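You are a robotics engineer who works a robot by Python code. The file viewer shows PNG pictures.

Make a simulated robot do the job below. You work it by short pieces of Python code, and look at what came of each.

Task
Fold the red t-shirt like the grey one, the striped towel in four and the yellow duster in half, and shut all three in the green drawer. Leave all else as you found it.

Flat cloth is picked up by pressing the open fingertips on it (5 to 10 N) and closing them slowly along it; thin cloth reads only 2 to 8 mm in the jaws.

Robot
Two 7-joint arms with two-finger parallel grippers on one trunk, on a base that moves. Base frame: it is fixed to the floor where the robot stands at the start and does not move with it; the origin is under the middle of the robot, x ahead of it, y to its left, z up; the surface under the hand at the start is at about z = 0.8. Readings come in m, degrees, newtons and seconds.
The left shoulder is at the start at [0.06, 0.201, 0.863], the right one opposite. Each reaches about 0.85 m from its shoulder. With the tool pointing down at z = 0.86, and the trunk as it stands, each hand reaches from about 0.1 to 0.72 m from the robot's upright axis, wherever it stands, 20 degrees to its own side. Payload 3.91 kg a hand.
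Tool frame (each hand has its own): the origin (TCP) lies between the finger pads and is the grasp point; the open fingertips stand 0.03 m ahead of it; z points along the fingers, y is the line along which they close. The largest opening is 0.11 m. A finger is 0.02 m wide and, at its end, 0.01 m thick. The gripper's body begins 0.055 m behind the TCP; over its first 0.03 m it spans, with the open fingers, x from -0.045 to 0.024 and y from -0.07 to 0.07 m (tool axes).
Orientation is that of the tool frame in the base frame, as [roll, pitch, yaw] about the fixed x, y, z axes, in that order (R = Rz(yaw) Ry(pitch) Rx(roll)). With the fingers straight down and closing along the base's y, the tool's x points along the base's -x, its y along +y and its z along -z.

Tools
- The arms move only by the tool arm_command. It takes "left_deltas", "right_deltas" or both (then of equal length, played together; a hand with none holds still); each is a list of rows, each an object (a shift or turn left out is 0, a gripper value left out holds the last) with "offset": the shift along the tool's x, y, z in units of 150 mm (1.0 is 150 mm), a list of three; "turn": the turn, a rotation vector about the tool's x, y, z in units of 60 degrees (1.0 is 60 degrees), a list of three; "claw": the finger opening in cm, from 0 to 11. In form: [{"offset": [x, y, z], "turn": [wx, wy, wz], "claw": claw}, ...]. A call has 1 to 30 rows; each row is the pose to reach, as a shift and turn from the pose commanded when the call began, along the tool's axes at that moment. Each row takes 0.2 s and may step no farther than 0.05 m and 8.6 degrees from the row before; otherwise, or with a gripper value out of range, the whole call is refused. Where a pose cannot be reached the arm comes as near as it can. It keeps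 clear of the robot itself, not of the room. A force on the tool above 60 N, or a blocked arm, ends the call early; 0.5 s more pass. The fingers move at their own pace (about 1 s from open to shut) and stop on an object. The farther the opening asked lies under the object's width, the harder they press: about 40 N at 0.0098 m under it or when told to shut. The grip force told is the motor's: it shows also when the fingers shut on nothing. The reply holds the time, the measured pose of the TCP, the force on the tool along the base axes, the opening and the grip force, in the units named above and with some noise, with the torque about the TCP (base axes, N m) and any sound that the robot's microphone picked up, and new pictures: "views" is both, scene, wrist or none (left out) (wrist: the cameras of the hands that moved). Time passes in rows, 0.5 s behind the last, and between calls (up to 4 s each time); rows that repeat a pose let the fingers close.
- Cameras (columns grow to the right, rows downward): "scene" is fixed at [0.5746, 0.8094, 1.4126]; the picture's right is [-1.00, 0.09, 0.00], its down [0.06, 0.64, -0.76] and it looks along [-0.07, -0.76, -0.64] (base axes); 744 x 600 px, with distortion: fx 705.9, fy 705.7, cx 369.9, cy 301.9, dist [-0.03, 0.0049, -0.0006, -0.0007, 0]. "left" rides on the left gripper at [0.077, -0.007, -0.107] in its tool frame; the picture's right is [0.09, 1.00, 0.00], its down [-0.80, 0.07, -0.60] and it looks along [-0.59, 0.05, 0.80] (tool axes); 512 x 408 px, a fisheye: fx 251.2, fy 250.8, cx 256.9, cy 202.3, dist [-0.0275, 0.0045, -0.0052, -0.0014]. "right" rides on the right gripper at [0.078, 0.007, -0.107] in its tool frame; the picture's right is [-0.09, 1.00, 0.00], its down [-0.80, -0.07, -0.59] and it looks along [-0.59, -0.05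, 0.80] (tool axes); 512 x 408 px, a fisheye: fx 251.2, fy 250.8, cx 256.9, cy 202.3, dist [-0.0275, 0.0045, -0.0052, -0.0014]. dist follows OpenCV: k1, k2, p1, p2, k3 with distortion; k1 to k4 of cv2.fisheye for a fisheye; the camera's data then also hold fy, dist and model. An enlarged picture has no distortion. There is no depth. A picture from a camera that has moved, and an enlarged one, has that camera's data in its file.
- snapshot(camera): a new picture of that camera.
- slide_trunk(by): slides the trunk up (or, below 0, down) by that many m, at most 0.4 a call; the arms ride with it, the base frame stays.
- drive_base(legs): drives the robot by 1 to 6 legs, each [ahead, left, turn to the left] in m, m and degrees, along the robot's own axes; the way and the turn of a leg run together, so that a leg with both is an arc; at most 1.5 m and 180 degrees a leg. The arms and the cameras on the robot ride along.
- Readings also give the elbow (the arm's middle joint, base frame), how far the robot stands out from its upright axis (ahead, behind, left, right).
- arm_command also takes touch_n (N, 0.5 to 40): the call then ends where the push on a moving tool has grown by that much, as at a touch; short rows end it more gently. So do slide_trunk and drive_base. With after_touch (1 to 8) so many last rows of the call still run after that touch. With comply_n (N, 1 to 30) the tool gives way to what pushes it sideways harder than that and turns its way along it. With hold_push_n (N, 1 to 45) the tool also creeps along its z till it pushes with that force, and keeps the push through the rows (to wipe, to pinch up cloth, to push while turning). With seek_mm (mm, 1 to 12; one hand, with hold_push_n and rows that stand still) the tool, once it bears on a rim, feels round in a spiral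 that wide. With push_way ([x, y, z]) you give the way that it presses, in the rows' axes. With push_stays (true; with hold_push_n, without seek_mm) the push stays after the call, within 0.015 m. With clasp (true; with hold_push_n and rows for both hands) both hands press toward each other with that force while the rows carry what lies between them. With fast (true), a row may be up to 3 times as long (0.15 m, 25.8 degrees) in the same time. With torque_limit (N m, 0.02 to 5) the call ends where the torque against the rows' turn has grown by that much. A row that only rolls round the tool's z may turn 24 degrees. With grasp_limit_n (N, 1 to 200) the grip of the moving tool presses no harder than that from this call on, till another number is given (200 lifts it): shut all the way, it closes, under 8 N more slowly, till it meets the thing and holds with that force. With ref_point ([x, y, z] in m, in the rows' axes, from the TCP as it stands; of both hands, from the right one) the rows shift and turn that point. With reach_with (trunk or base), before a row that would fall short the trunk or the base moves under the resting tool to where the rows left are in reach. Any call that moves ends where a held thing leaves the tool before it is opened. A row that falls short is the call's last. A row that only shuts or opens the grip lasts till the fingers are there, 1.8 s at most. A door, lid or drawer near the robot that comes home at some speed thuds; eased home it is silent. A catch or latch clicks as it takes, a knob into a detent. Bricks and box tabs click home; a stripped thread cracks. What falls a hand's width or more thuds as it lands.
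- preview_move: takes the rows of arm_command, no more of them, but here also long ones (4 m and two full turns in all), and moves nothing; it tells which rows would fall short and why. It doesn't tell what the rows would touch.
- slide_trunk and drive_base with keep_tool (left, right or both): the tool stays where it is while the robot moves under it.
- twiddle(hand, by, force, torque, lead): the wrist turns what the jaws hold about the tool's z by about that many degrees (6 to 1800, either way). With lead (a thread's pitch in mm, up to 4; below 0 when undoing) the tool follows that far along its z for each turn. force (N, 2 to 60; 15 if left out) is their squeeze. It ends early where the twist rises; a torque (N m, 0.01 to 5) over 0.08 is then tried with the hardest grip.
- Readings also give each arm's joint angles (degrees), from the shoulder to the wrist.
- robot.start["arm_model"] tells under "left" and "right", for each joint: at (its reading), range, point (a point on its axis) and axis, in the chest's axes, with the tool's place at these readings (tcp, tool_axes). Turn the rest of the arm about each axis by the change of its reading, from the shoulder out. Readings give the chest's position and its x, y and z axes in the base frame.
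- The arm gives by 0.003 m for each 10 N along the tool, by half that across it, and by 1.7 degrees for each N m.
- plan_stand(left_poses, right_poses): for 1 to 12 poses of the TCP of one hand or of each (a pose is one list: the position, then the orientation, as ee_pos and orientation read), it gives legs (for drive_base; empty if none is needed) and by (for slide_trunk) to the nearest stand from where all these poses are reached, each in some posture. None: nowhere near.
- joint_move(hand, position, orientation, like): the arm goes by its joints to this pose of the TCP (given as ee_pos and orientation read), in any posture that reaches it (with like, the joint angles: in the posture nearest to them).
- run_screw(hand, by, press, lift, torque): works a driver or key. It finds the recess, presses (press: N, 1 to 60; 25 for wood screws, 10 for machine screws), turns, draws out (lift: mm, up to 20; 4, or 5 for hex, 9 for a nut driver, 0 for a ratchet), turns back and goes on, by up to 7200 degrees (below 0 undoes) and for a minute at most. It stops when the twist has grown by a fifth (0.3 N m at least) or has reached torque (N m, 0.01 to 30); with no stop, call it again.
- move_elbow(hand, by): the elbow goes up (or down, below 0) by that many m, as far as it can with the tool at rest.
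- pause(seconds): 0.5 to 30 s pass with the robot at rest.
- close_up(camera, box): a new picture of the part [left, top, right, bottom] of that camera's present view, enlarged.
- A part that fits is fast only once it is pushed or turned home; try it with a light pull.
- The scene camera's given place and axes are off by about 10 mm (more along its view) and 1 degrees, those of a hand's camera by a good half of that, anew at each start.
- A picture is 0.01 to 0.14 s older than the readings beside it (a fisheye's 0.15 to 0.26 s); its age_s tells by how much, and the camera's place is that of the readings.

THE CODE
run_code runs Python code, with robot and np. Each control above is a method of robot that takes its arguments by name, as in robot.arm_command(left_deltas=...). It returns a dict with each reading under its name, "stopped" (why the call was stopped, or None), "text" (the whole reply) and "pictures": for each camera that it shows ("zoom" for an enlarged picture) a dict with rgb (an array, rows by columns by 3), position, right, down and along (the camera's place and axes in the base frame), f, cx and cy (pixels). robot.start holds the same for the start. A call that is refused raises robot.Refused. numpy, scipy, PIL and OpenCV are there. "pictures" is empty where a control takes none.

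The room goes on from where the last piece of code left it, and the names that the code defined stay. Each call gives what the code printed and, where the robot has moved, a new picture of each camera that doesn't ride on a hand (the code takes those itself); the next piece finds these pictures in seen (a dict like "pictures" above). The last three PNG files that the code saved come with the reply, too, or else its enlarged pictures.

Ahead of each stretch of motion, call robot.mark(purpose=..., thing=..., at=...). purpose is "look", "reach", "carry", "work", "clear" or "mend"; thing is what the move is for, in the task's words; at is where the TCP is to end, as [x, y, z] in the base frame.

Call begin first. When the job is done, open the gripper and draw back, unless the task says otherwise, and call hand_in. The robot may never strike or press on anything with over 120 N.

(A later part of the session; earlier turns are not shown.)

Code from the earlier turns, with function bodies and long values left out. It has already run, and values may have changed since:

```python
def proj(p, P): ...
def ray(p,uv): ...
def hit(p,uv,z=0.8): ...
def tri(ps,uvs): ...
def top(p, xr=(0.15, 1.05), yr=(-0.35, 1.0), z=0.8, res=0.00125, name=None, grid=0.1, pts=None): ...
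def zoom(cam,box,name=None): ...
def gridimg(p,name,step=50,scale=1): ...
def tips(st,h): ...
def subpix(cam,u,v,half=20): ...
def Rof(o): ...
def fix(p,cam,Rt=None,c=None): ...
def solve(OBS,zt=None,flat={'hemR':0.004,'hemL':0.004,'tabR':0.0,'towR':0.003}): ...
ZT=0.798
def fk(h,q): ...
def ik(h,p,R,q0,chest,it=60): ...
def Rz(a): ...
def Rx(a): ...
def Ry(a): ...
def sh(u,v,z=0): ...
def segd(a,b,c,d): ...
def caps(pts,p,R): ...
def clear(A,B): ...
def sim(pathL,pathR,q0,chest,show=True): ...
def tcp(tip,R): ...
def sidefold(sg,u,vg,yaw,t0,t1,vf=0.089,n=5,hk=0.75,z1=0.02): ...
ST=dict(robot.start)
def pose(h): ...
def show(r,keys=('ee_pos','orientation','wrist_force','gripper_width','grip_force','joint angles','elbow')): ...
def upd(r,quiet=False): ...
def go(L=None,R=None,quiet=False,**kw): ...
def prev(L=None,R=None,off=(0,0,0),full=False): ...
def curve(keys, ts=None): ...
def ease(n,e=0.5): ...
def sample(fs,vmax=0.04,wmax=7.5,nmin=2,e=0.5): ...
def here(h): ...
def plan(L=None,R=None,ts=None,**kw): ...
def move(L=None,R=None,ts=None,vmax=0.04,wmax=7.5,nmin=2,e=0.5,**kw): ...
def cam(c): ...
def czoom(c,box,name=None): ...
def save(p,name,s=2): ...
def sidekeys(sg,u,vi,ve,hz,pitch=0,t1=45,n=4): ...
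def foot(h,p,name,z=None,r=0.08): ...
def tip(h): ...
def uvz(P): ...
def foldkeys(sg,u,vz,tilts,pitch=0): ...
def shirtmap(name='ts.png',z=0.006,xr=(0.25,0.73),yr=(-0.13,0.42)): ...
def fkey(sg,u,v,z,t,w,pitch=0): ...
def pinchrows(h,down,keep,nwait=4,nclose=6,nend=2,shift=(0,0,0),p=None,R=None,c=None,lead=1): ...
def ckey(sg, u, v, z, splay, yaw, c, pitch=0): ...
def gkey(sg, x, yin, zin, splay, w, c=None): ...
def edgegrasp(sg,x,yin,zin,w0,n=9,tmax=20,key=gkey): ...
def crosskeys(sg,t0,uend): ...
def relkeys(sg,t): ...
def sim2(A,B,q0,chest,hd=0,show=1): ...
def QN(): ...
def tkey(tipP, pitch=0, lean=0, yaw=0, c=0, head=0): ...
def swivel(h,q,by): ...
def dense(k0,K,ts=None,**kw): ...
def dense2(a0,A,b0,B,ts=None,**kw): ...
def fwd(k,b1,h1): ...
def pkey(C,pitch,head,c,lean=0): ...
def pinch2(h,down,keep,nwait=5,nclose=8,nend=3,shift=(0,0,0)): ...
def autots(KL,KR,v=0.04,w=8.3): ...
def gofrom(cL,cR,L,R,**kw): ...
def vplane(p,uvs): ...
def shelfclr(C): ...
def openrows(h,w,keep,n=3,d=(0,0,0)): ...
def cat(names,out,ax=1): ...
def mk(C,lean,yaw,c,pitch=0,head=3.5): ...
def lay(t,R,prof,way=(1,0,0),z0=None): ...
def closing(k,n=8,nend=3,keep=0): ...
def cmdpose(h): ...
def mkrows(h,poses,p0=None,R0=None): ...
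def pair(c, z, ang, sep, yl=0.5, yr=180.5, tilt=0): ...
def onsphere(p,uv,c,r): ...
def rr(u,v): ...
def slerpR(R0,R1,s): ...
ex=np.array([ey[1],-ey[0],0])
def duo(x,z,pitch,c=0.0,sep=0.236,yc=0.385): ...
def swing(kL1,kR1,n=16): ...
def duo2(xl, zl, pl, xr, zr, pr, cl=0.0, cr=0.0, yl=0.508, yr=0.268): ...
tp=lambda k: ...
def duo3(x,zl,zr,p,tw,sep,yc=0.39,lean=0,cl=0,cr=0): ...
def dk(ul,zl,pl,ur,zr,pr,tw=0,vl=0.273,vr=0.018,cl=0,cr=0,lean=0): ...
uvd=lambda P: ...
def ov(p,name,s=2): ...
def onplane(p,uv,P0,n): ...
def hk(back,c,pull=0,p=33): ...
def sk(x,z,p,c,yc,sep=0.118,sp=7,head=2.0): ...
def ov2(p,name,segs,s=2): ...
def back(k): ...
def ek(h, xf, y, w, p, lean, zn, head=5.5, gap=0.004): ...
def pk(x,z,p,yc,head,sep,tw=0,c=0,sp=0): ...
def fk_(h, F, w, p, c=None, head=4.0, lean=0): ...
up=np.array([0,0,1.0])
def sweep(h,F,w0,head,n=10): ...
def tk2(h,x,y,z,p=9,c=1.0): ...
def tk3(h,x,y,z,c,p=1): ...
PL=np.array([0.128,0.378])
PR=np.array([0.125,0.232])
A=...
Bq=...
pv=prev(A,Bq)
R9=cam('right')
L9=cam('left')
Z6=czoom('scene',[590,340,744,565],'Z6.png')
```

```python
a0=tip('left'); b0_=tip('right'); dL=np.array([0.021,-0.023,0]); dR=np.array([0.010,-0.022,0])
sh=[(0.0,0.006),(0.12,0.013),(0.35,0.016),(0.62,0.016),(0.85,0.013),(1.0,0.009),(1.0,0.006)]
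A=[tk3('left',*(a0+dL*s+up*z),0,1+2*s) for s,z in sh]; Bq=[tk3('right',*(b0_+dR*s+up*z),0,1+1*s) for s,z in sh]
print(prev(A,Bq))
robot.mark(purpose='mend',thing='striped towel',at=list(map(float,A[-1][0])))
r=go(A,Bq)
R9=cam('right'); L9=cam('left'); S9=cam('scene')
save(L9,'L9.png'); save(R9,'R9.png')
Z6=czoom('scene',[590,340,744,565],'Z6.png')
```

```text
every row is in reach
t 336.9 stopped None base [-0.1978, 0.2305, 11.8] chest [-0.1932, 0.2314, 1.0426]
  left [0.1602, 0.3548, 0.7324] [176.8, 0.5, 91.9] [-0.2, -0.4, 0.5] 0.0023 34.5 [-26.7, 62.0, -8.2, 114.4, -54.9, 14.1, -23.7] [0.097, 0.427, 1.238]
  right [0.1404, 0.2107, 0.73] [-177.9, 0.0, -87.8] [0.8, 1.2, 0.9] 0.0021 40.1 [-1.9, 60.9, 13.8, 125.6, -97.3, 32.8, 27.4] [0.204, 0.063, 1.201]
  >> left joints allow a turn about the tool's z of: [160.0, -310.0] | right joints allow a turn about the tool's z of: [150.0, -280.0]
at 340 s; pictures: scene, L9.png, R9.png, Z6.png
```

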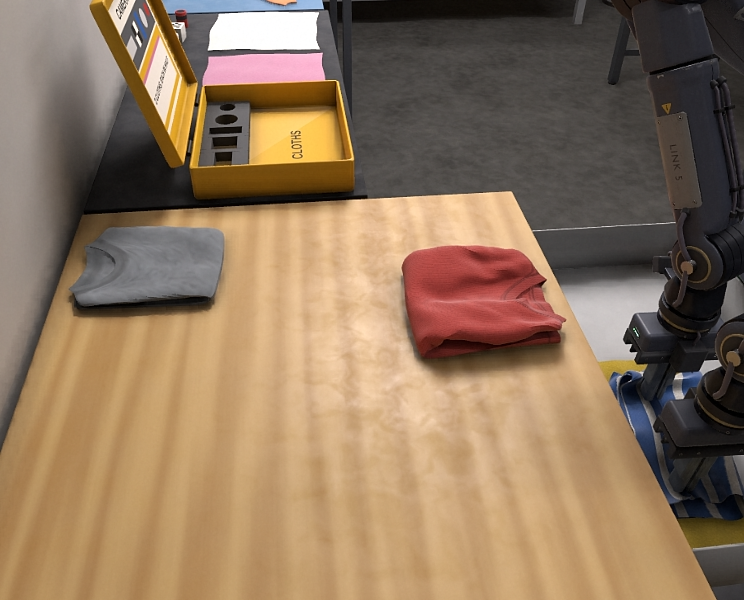

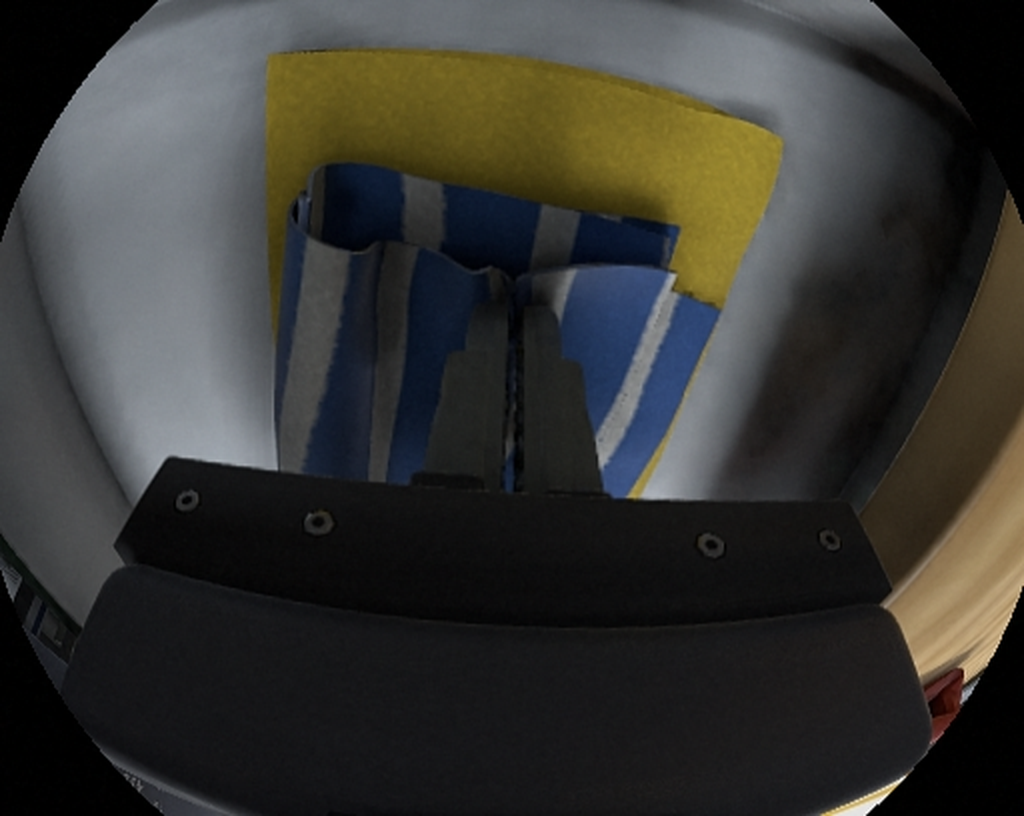

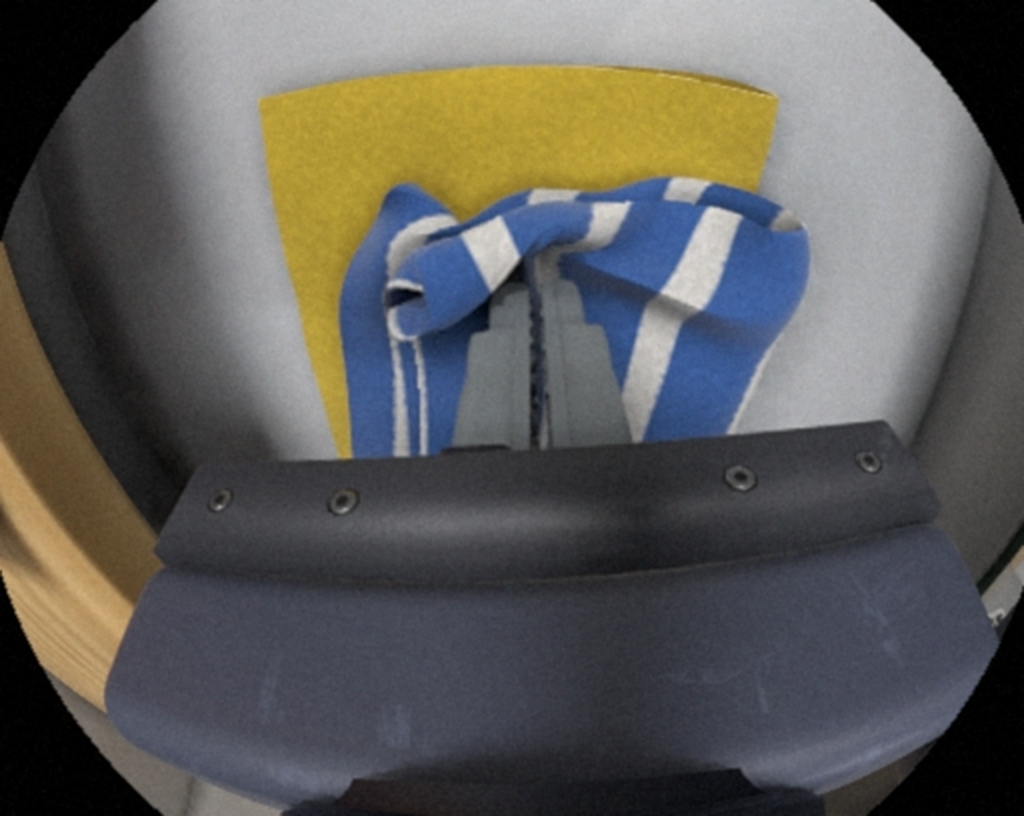

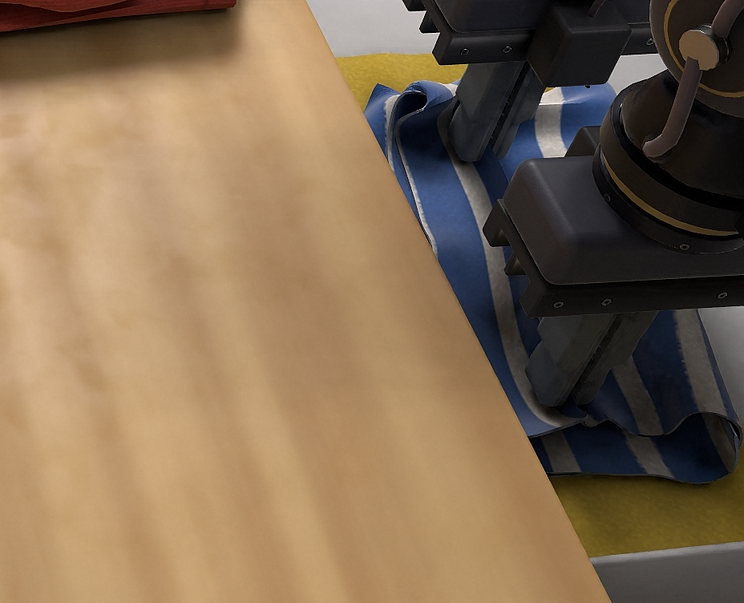

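```python
a0=tip('left'); b0_=tip('right')
cs=[0,0,0,0,1.2,1.6,2.0,2.4,2.8,2.8,2.8]
A=[tk3('left',*(a0+[-0.003*c/2.8,0,-0.004]),c,2) for c in cs]; Bq=[tk3('right',*(b0_+[0.002*c/2.8,0,-0.003]),c,1.5) for c in cs]
r=go(A,Bq,hold_push_n=3.5)
a1=tip('left'); b1_=tip('right')
sh=[(0,0.008),(0.05,0.024),(0.25,0.048),(0.55,0.072),(0.85,0.088),(1,0.092)]
A=[tk3('left',*(a1+np.array([-0.025,0.02,0])*s+up*z),2.8,2+2*s) for s,z in sh]; Bq=[tk3('right',*(b1_+np.array([0.0,0.0,0])*s+up*z),2.8,2+2*s) for s,z in sh]
robot.mark(purpose='clear',thing='striped towel',at=list(map(float,A[-1][0])))
r=go(A,Bq)
R9=cam('right'); L9=cam('left'); S9=cam('scene')
save(L9,'L9.png'); save(R9,'R9.png')
Z6=czoom('scene',[590,340,744,565],'Z6.png')
```

```text
t 344.9 stopped None base [-0.1977, 0.2305, 11.8] chest [-0.1935, 0.2314, 1.0426]
  left [0.1577, 0.355, 0.7259] [178.0, -0.3, 91.8] [0.9, 0.0, 2.7] 0.0275 0.0 [-26.1, 63.3, -7.5, 113.5, -54.5, 15.5, -24.2] [0.101, 0.427, 1.231]
  right [0.1425, 0.2106, 0.7255] [-178.4, 0.1, -88.3] [0.1, 0.3, 3.3] 0.0273 0.0 [-1.5, 61.5, 13.4, 124.6, -96.7, 32.3, 26.4] [0.206, 0.062, 1.197]
  >> left joints allow a turn about the tool's z of: [160.0, -310.0] | right joints allow a turn about the tool's z of: [150.0, -200.0]
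t 346.4 stopped None base [-0.1977, 0.2305, 11.8] chest [-0.1936, 0.2315, 1.0426]
  left [0.1309, 0.3748, 0.8179] [176.0, 0.0, 92.4] [0.3, 0.4, 0.8] 0.0277 0.1 [-24.3, 43.8, -2.2, 124.8, -51.0, 23.3, -28.6] [0.031, 0.479, 1.305]
  right [0.1408, 0.2114, 0.8176] [-175.8, -0.3, -87.7] [0.3, 0.0, -0.3] 0.0275 0.1 [-3.2, 44.5, 21.5, 130.3, -75.8, 37.5, 11.8] [0.152, 0.028, 1.274]
  >> left joints allow a turn about the tool's z of: [160.0, -310.0] | right joints allow a turn about the tool's z of: [290.0, -180.0]
at 346 s; pictures: scene, L9.png, R9.png, Z6.png
```

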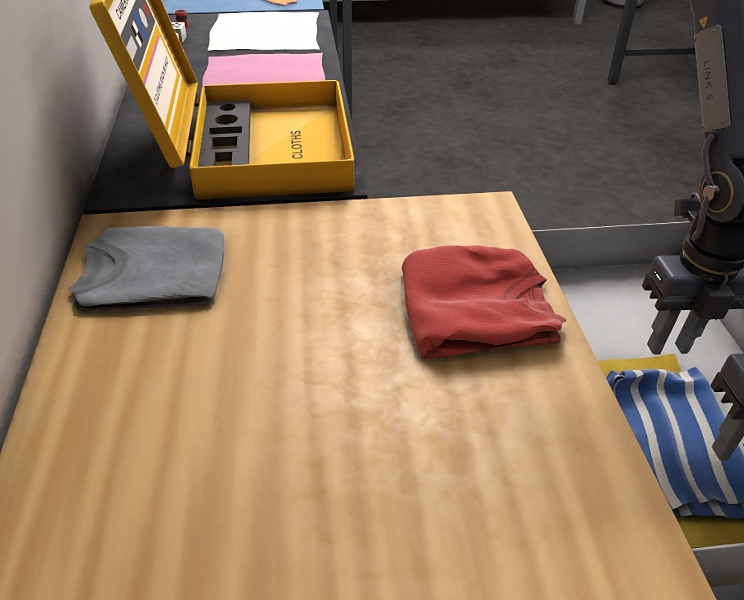

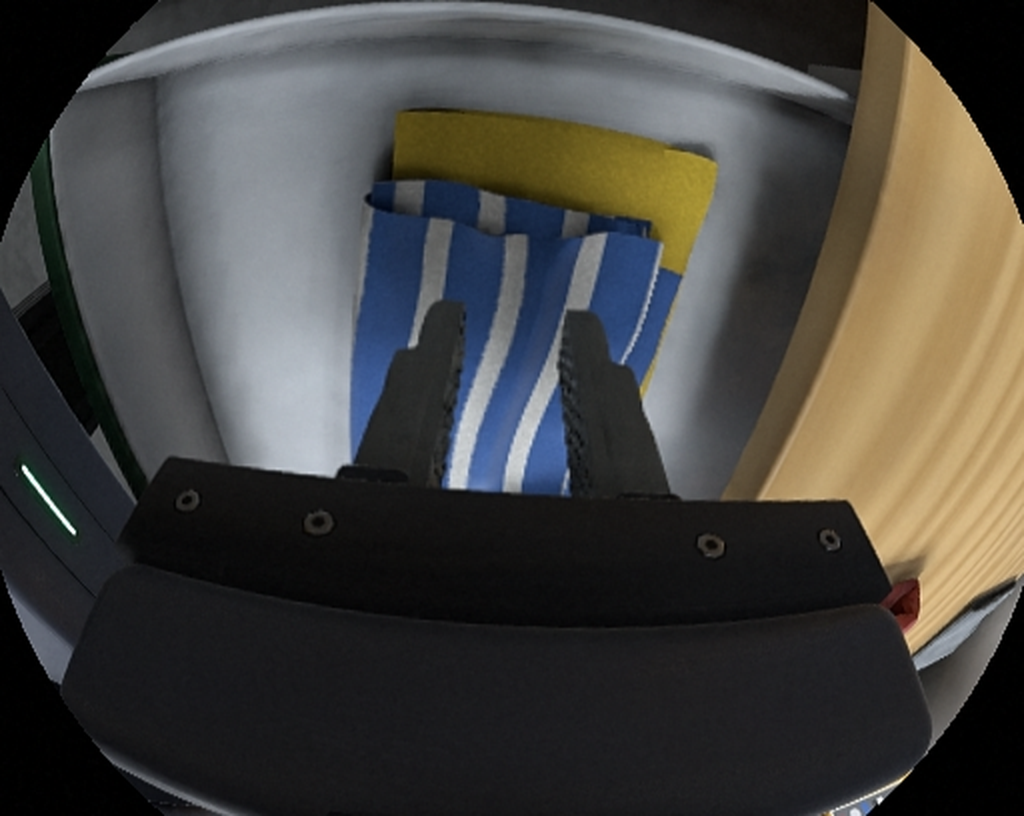

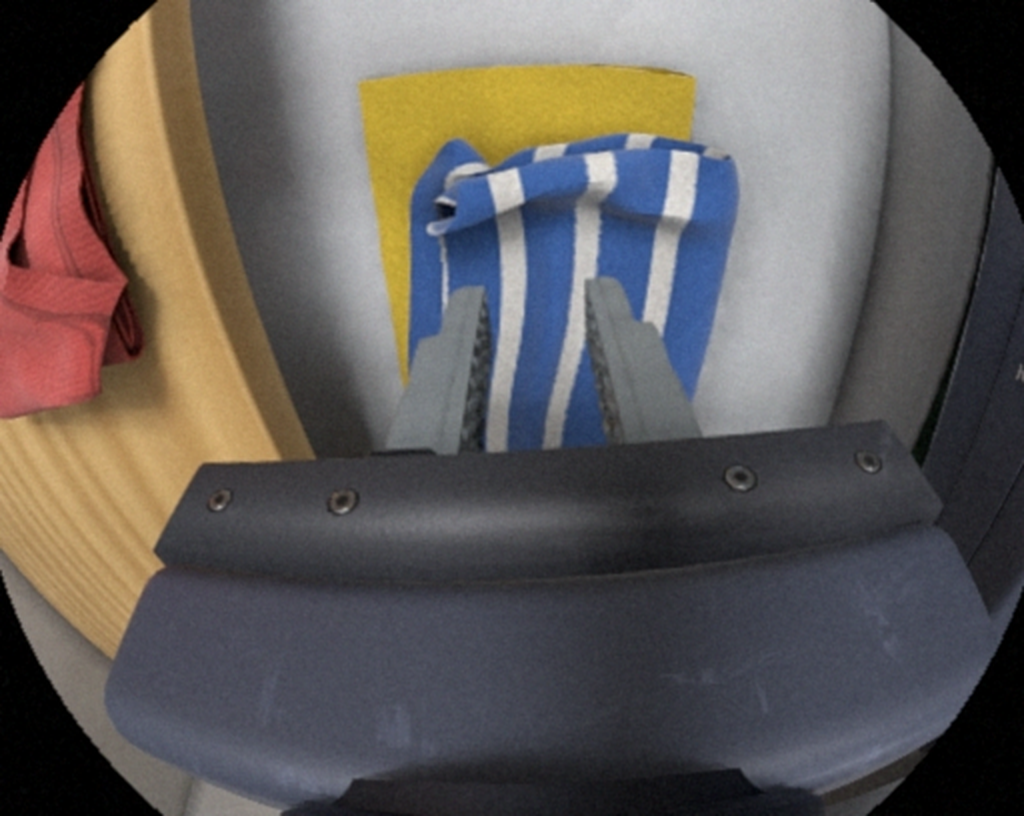

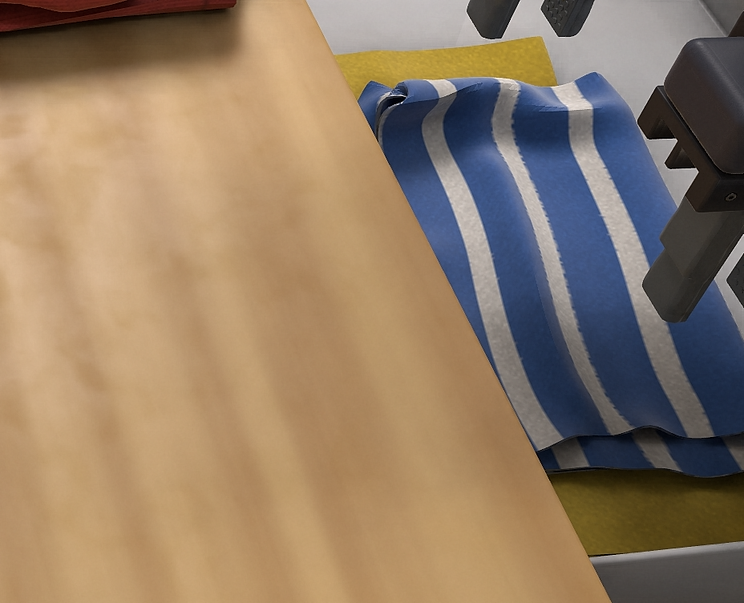

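```python
for nm,uv,z in [('L1',(331,121),0.698),('L3',(326,111),0.694),('L4',(341.5,137),0.693),('fold',(182,99),0.705),('infold',(187,91),0.70),('dusA',(359,81),0.69),('dusF',(199,57),0.69)]: print(nm,np.round(hit(L9,uv,z)[0],4))
for nm,uv,z in [('Rbot',(228,70),0.70),('Rtop',(218,100),0.715),('fold',(367,80),0.70),('dusB',(180,40),0.69),('dusF',(347,38),0.69)]: print(nm,np.round(hit(R9,uv,z)[0],4))
T1=top(L9,xr=(0.0,0.26),yr=(0.12,0.47),z=0.70,res=0.0005,name='t1.png',grid=0.05); T2=top(R9,xr=(0.0,0.26),yr=(0.12,0.47),z=0.70,res=0.0005,name='t2.png',grid=0.05); cat(['t1.png','t2.png'],'c.png',0)
ZR=czoom('right',[180,40,380,170],'ZR.png')
```

```text
L1 [0.2087 0.3839 0.698 ]
L3 [0.2028 0.392  0.694 ]
L4 [0.2265 0.3675 0.693 ]
fold [0.071  0.3926 0.705 ]
infold [0.0742 0.399  0.7   ]
dusA [0.2313 0.4286 0.69  ]
dusF [0.0815 0.4294 0.69  ]
Rbot [0.181  0.1689 0.7   ]
Rtop [0.1889 0.1929 0.715 ]
fold [0.0588 0.1762 0.7   ]
dusB [0.2254 0.134  0.69  ]
dusF [0.0759 0.1389 0.69  ]
at 346 s; pictures: c.png, ZR.png
```

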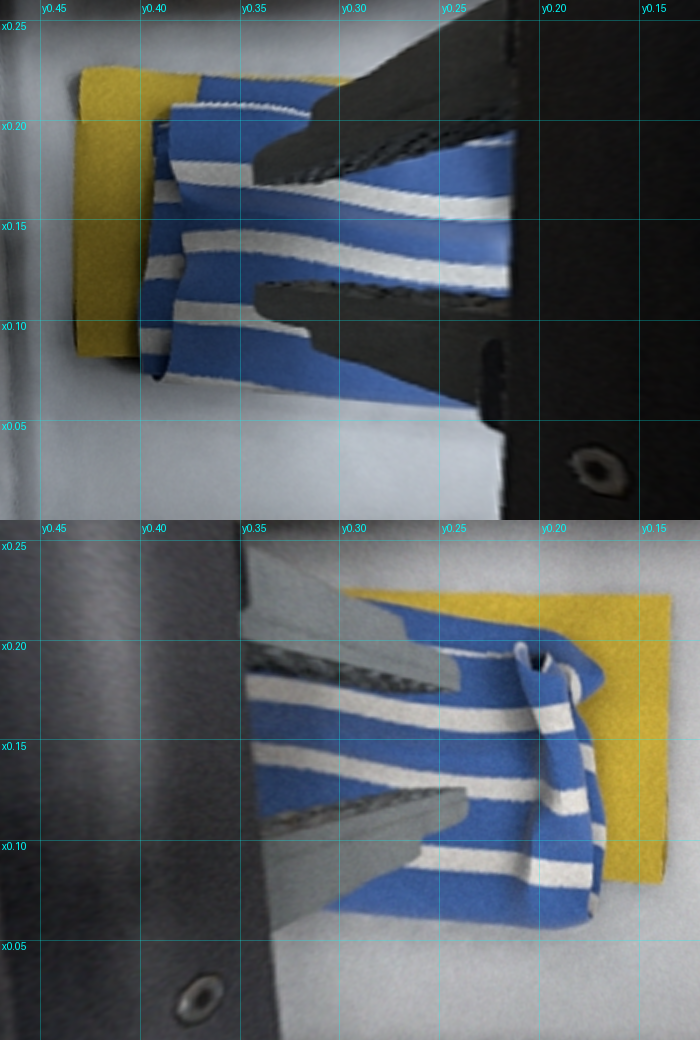

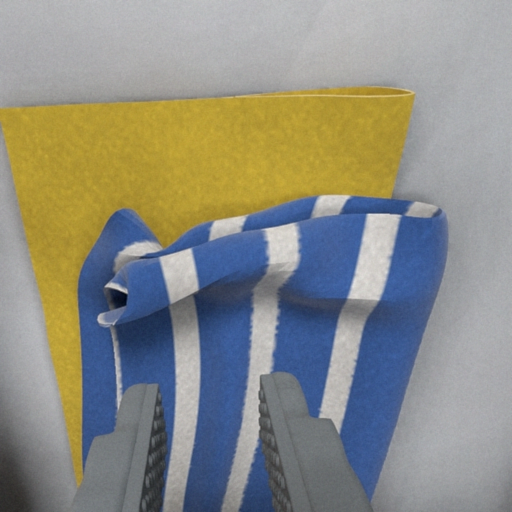

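```python
def sk(x,z,p,c,yc,sep=0.122,sp=5,head=2.0,tw=0):
    C=np.array([x,yc,z]); e=np.array([-np.sin(np.radians(head)),np.cos(np.radians(head)),0])
    return tkey(C+e*sep/2,p,-sp,-90-tw,c,head=head),tkey(C-e*sep/2,p,sp,90+tw,c,head=head)
seq=[sk(0.17,0.07,4,2.8,0.265,0.155,1),sk(0.26,0.105,4,2.8,0.18,0.135,4),sk(0.34,0.10,4,2.8,0.128,0.122,5)]
KL=[s[0] for s in seq]; KR=[s[1] for s in seq]
A,Bq=plan(KL,KR,autots(KL,KR),vmax=0.036,wmax=7.5,nmin=2,e=0.5)
ex_=[sk(0.35,0.02,3,2.8,0.128),sk(0.28,0.02,3,2.8,0.128)]
o=sim2(A+[e[0] for e in ex_ for _ in range(2)],Bq+[e[1] for e in ex_ for _ in range(2)],QN(),ST['chest position'],11.8,4)
pv=prev(A+[e[0] for e in ex_],Bq+[e[1] for e in ex_]); print(len(A),pv)
if 'every row' in pv:
    robot.mark(purpose='reach',thing='red t-shirt',at=list(map(float,KR[-1][0])))
    r=go(A,Bq)
    R9=cam('right'); L9=cam('left'); S9=cam('scene')
    save(L9,'L9.png'); save(R9,'R9.png')
```

```text
L [-23  41   1 124 -48  27 -31] 0.0 [0.02 0.49 1.31] R [ -2  42  24 130 -71  39   7] 0.0 [0.14 0.01 1.28] clr 0.059 (1, 1) shelf 0.131
L [-22  37  12 112 -36  44 -40] 0.0 [0.   0.5  1.32] R [ 11  28  34 125 -51  47 -20] 0.0 [ 0.08 -0.05  1.31] clr 0.061 (1, 1) shelf 0.12
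L [-27  50  15  86 -32  56 -43] 0.0 [0.06 0.45 1.29] R [ 28  26  36 112 -42  52 -49] 0.0 [ 0.07 -0.09  1.31] clr 0.058 (2, 2) shelf 0.168
L [-30  64  16  63 -31  65 -47] 0.0 [0.1  0.4  1.23] R [ 32  33  34  97 -41  56 -60] 0.0 [ 0.1  -0.11  1.28] clr 0.05 (2, 2) shelf 0.18
L [-30  64  13  80 -33  49 -39] 0.0 [0.1  0.4  1.23] R [ 33  35  28 112 -51  41 -51] 0.0 [ 0.11 -0.11  1.27] clr 0.05 (2, 2) shelf 0.18
  worst arm-arm 0.050 shelf 0.116 ik 0.000
13 every row is in reach
t 350.2 stopped None base [-0.1977, 0.2305, 11.8] chest [-0.1929, 0.2306, 1.0426]
  left [0.3353, 0.1915, 0.9286] [175.9, 4.9, 91.4] [0.1, 0.1, 0.7] 0.0277 0.0 [-30.3, 63.9, 15.6, 62.7, -30.5, 64.6, -47.2] [0.097, 0.405, 1.235]
  right [0.3404, 0.0637, 0.9274] [-176.0, 5.2, -87.9] [0.7, 0.1, -0.6] 0.0275 0.1 [32.3, 32.1, 34.2, 97.7, -40.7, 55.9, -60.1] [0.093, -0.105, 1.279]
  >> left joints allow a turn about the tool's z of: [140.0, -260.0] | right joints allow a turn about the tool's z of: [300.0, -130.0]
at 350 s; pictures: scene, L9.png, R9.png
```

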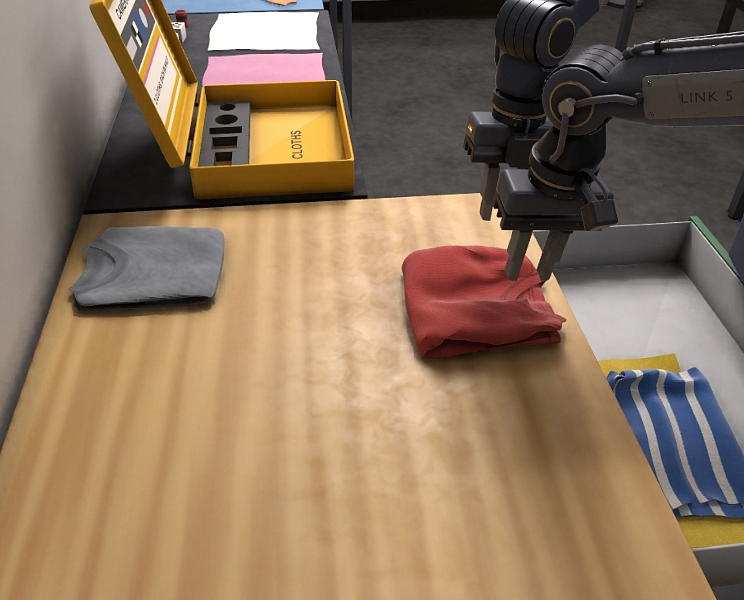

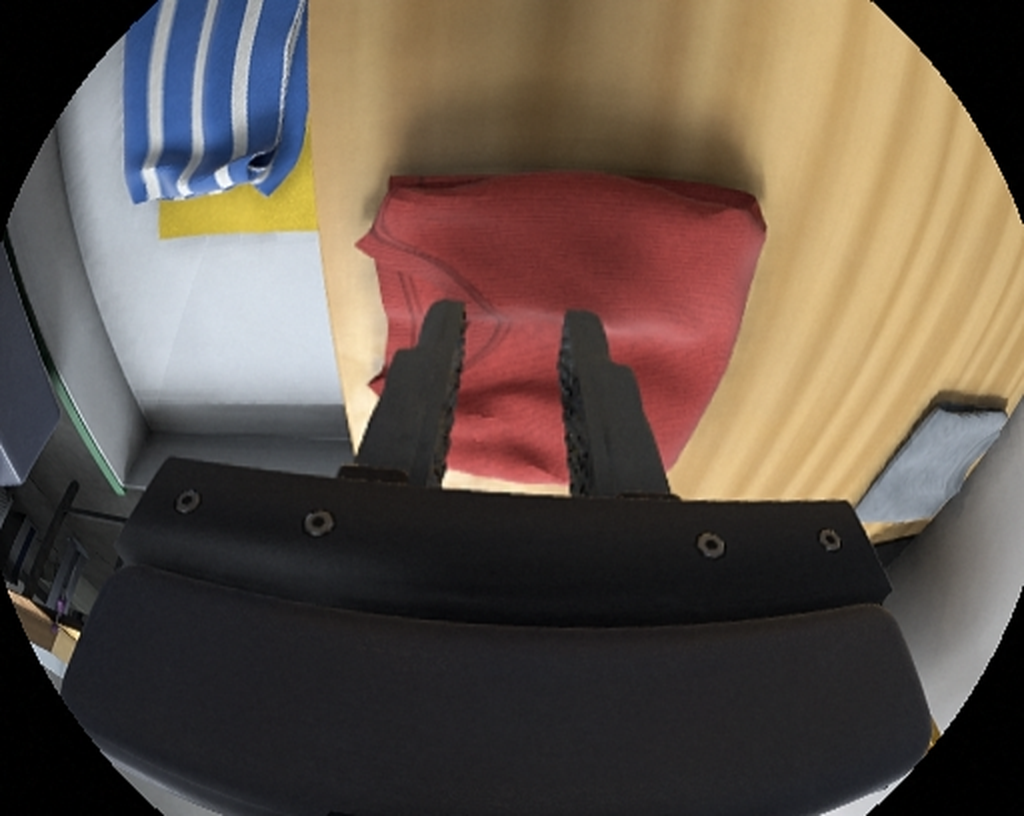

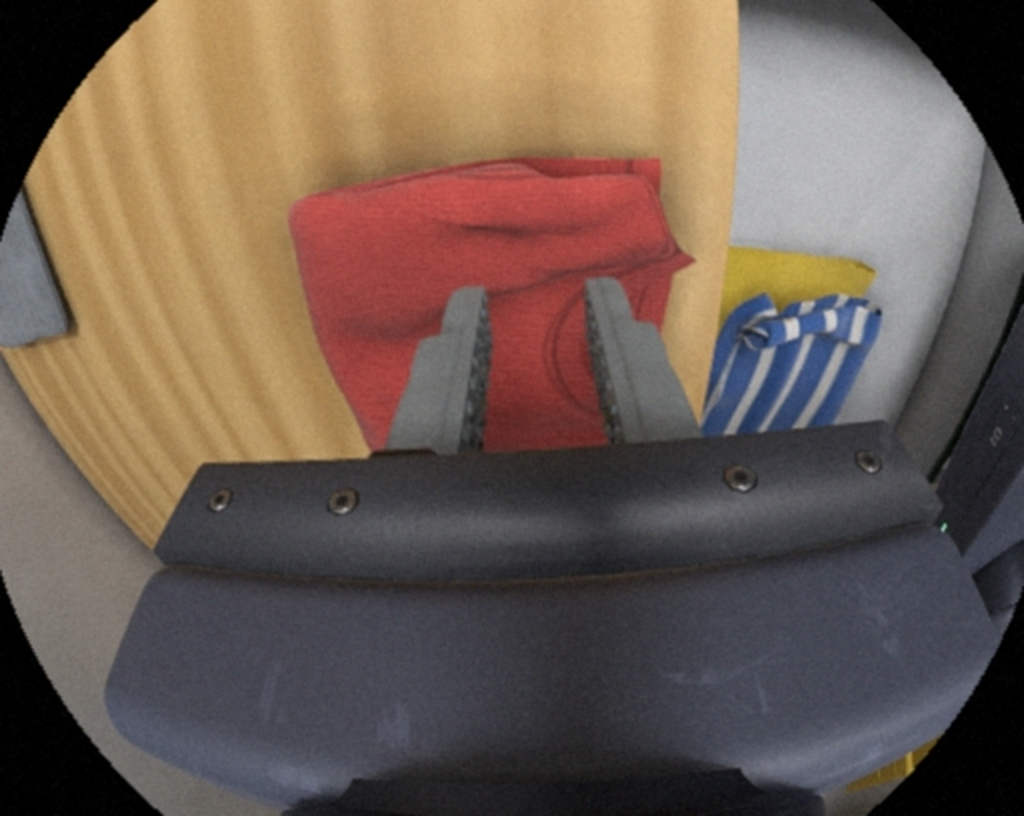

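```python
S9=cam('scene')
for nm,uv,z in [('hemL',(195,89),0.803),('shL',(190,103),0.825),('collarL',(177,122),0.826),('collarR',(184,192),0.81),('foldL',(382,110),0.815),('edge',(158,110),0.799)]: print(nm,np.round(hit(L9,uv,z)[0],4))
for nm,uv,z in [('hemR',(330,79),0.803),('shR',(321,88),0.82),('sh2',(331,103),0.82),('collarR',(347.5,130),0.81),('foldR',(146,104),0.815),('edge',(367,80),0.799)]: print(nm,np.round(hit(R9,uv,z)[0],4))
print(tri([L9,R9],[(184,192),(347.5,130)]))
T1=top(L9,xr=(0.22,0.5),yr=(0.0,0.26),z=0.818,res=0.0005,name='t1.png',grid=0.05); T2=top(R9,xr=(0.22,0.5),yr=(0.0,0.26),z=0.818,res=0.0005,name='t2.png',grid=0.05); cat(['t1.png','t2.png'],'c.png',1)
```

```text
hemL [0.2855 0.207  0.803 ]
shL [0.2851 0.2009 0.825 ]
collarL [0.2736 0.1837 0.826 ]
collarR [0.2718 0.0929 0.81  ]
foldL [0.4607 0.2133 0.815 ]
edge [0.2483 0.1847 0.799 ]
hemR [0.2909 0.0431 0.803 ]
shR [0.3017 0.0473 0.82  ]
sh2 [0.2924 0.0606 0.82  ]
collarR [0.2719 0.0909 0.81  ]
foldR [0.4614 0.0522 0.815 ]
edge [0.2545 0.042  0.799 ]
(array([0.2715, 0.0917, 0.8085]), [0.0, 0.0])
at 350 s; pictures: c.png
```

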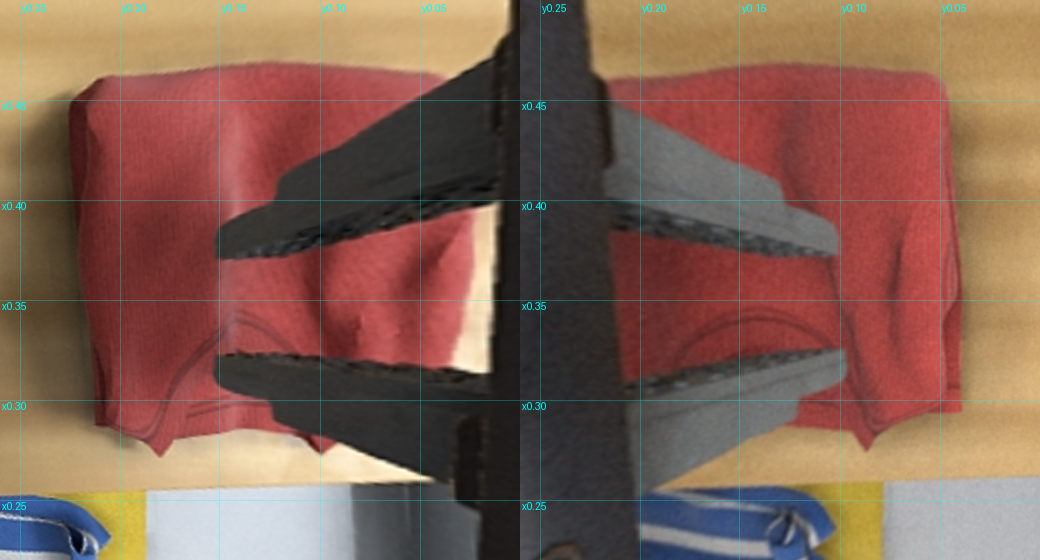

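```python
seq=[sk(0.343+0.009*s,0.10-0.07*s,3,2.8,0.129,0.116,5) for s in (0.2,0.45,0.7,0.88,0.97,1)]
robot.mark(purpose='reach',thing='red t-shirt',at=list(map(float,seq[-1][1][0])))
r=go([s[0] for s in seq],[s[1] for s in seq],quiet=True); print(ST['left_wrist_force'],ST['right_wrist_force'],r['stopped'])
ds=[0]*6+[0.003,0.008,0.014,0.02,0.025]
seq=[sk(0.352-d,0.026,3,2.8,0.129-d*0.035,0.116,5) for d in ds]
robot.mark(purpose='work',thing='red t-shirt',at=list(map(float,seq[-1][1][0])))
r=go([s[0] for s in seq],[s[1] for s in seq],hold_push_n=3)
R9=cam('right'); L9=cam('left'); S9=cam('scene')
save(L9,'L9.png'); save(R9,'R9.png'); print(tip('left'),tip('right'))
ZS=czoom('scene',[390,230,610,375],'ZS.png')
```

```text
[0.0, 0.3, 0.8] [0.7, -0.5, 0.1] None
t 354.5 stopped None base [-0.1977, 0.2305, 11.8] chest [-0.1928, 0.2305, 1.0436]
  left [0.3243, 0.1877, 0.8486] [177.0, 4.7, 92.0] [0.2, 0.1, 1.2] 0.0277 0.0 [-29.4, 70.1, 13.2, 66.6, -32.0, 55.4, -44.5] [0.114, 0.394, 1.206]
  right [0.3284, 0.0683, 0.8444] [-177.1, 4.9, -88.0] [1.2, -0.3, 0.7] 0.0275 0.1 [31.6, 40.6, 28.8, 101.8, -49.5, 45.9, -53.5] [0.13, -0.106, 1.245]
  >> left joints allow a turn about the tool's z of: [140.0, -260.0] | right joints allow a turn about the tool's z of: [310.0, -130.0]
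[0.32595479 0.1853015  0.81874185] [0.32982755 0.07091064 0.81454792]
at 355 s; pictures: scene, L9.png, R9.png, ZS.png
```

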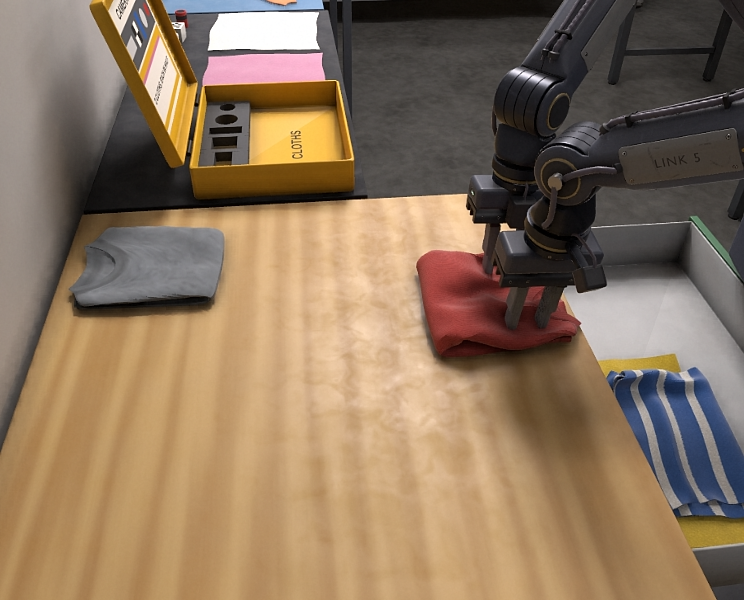

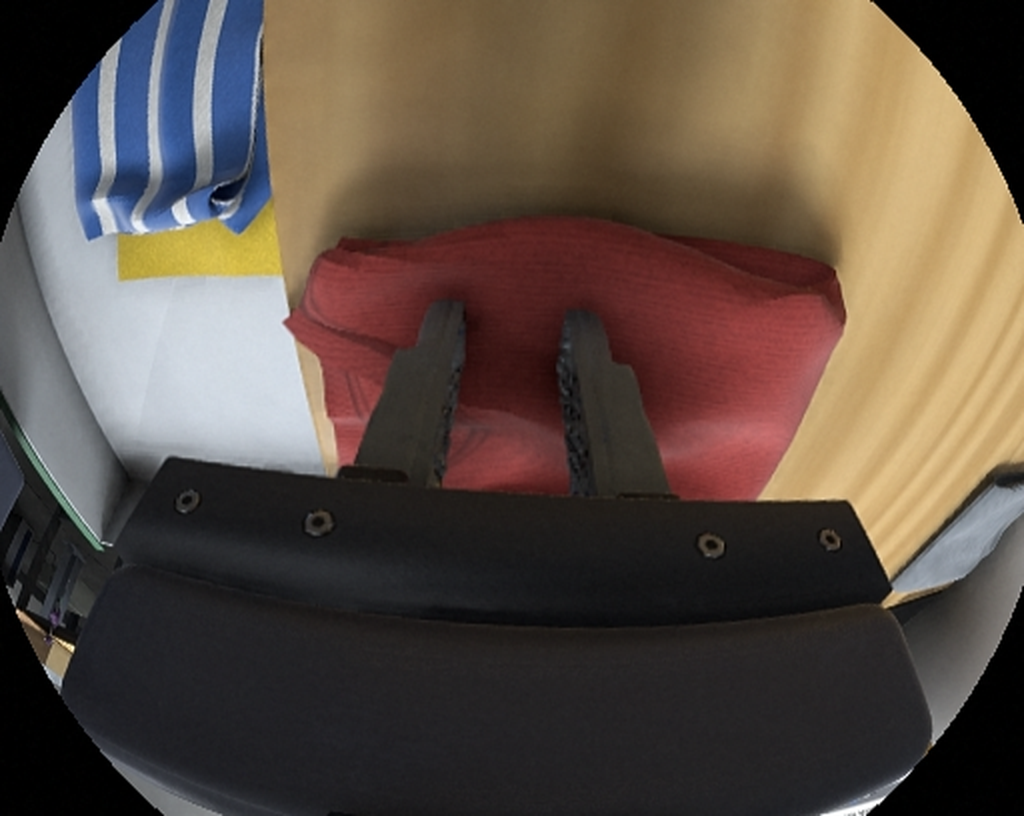

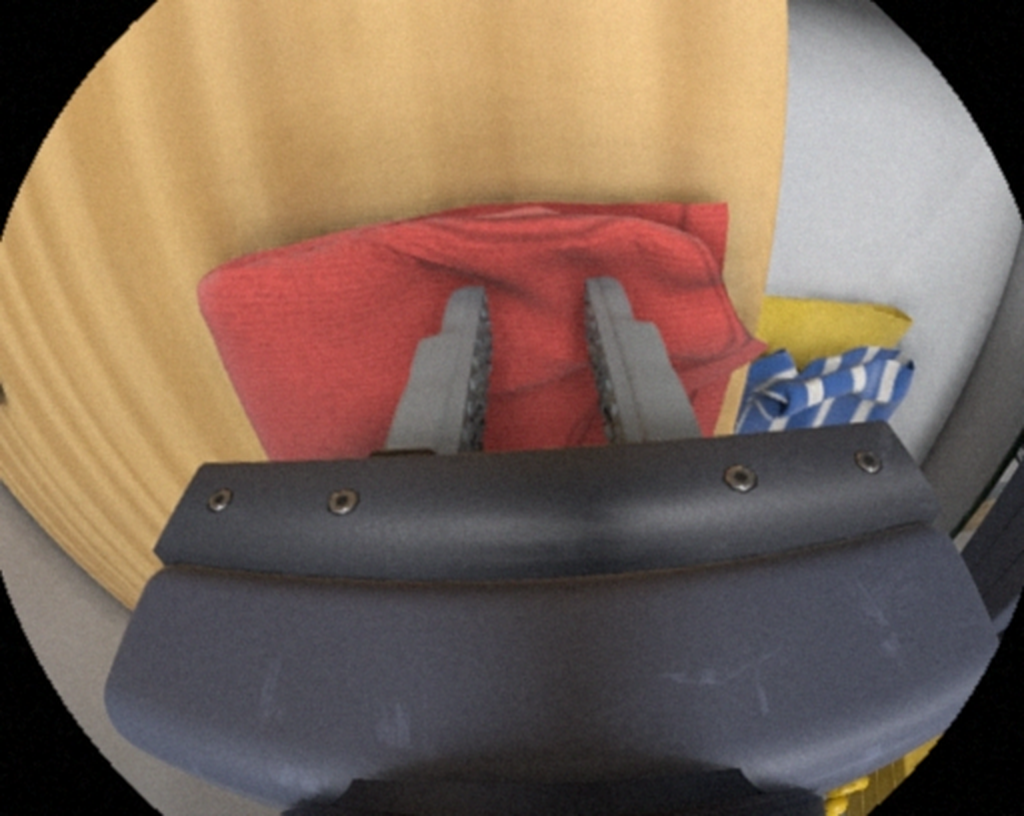

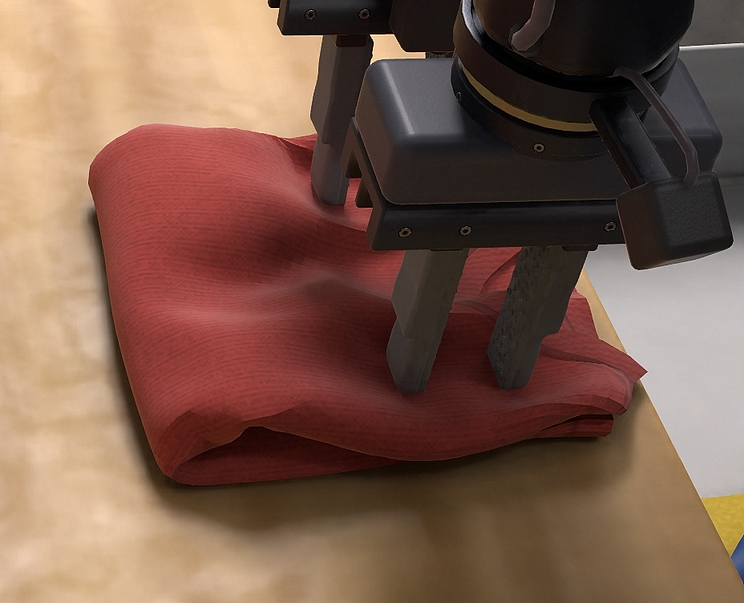

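```python
print('hemL',hit(L9,(171,119),0.803),'collarL',hit(L9,(141.5,161),0.826),'hemR',hit(R9,(363.5,102),0.803),'collarR',hit(R9,(385,173),0.811))
hl=hit(L9,(171,119),0.803)[0][0]; hr=hit(R9,(363.5,102),0.803)[0][0]
dl=hl-(0.2478-0.035); dr=hr-(0.2545-0.036); print(dl,dr)
a0=tip('left'); b0_=tip('right'); kl=here('left'); kr=here('right')
ss=[0,0,0,0.05,0.15,0.28,0.42,0.56,0.70,0.83,0.94,1,1]
A=[(kl[0]-ex*dl*s-up*0.002,kl[1],2.8) for s in ss]; Bq=[(kr[0]-ex*dr*s-up*0.002,kr[1],2.8) for s in ss]
if 0.04<dl<0.06 and 0.04<dr<0.06:
    robot.mark(purpose='work',thing='red t-shirt',at=list(map(float,Bq[-1][0])))
    r=go(A,Bq,hold_push_n=3)
    R9=cam('right'); L9=cam('left'); S9=cam('scene')
    save(L9,'L9.png'); save(R9,'R9.png'); print(tip('left'),tip('right'))
    ZS=czoom('scene',[430,230,650,375],'ZS.png')
```

```text
hemL [[0.2717 0.206  0.803 ]] collarL [[0.2585 0.1894 0.826 ]] hemR [[0.2736 0.0401 0.803 ]] collarR [[0.2526 0.0861 0.811 ]]
0.05890000000000001 0.05510000000000001
t 358.5 stopped None base [-0.1977, 0.2305, 11.8] chest [-0.1932, 0.2306, 1.0436]
  left [0.2653, 0.1854, 0.8427] [177.0, 4.7, 92.0] [0.5, -0.1, 1.7] 0.0277 0.1 [-32.0, 64.4, 11.7, 81.6, -33.1, 47.2, -37.1] [0.095, 0.396, 1.236]
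  right [0.2741, 0.0666, 0.841] [-176.9, 4.9, -88.0] [2.2, 0.3, 3.5] 0.0275 0.0 [32.2, 35.1, 26.8, 113.7, -52.0, 39.1, -48.3] [0.107, -0.106, 1.268]
  >> left joints allow a turn about the tool's z of: [150.0, -270.0] | right joints allow a turn about the tool's z of: [320.0, -140.0]
[0.26695479 0.1830015  0.81284185] [0.27563208 0.06921382 0.81115338]
at 361 s; pictures: scene, L9.png, R9.png, ZS.png
```

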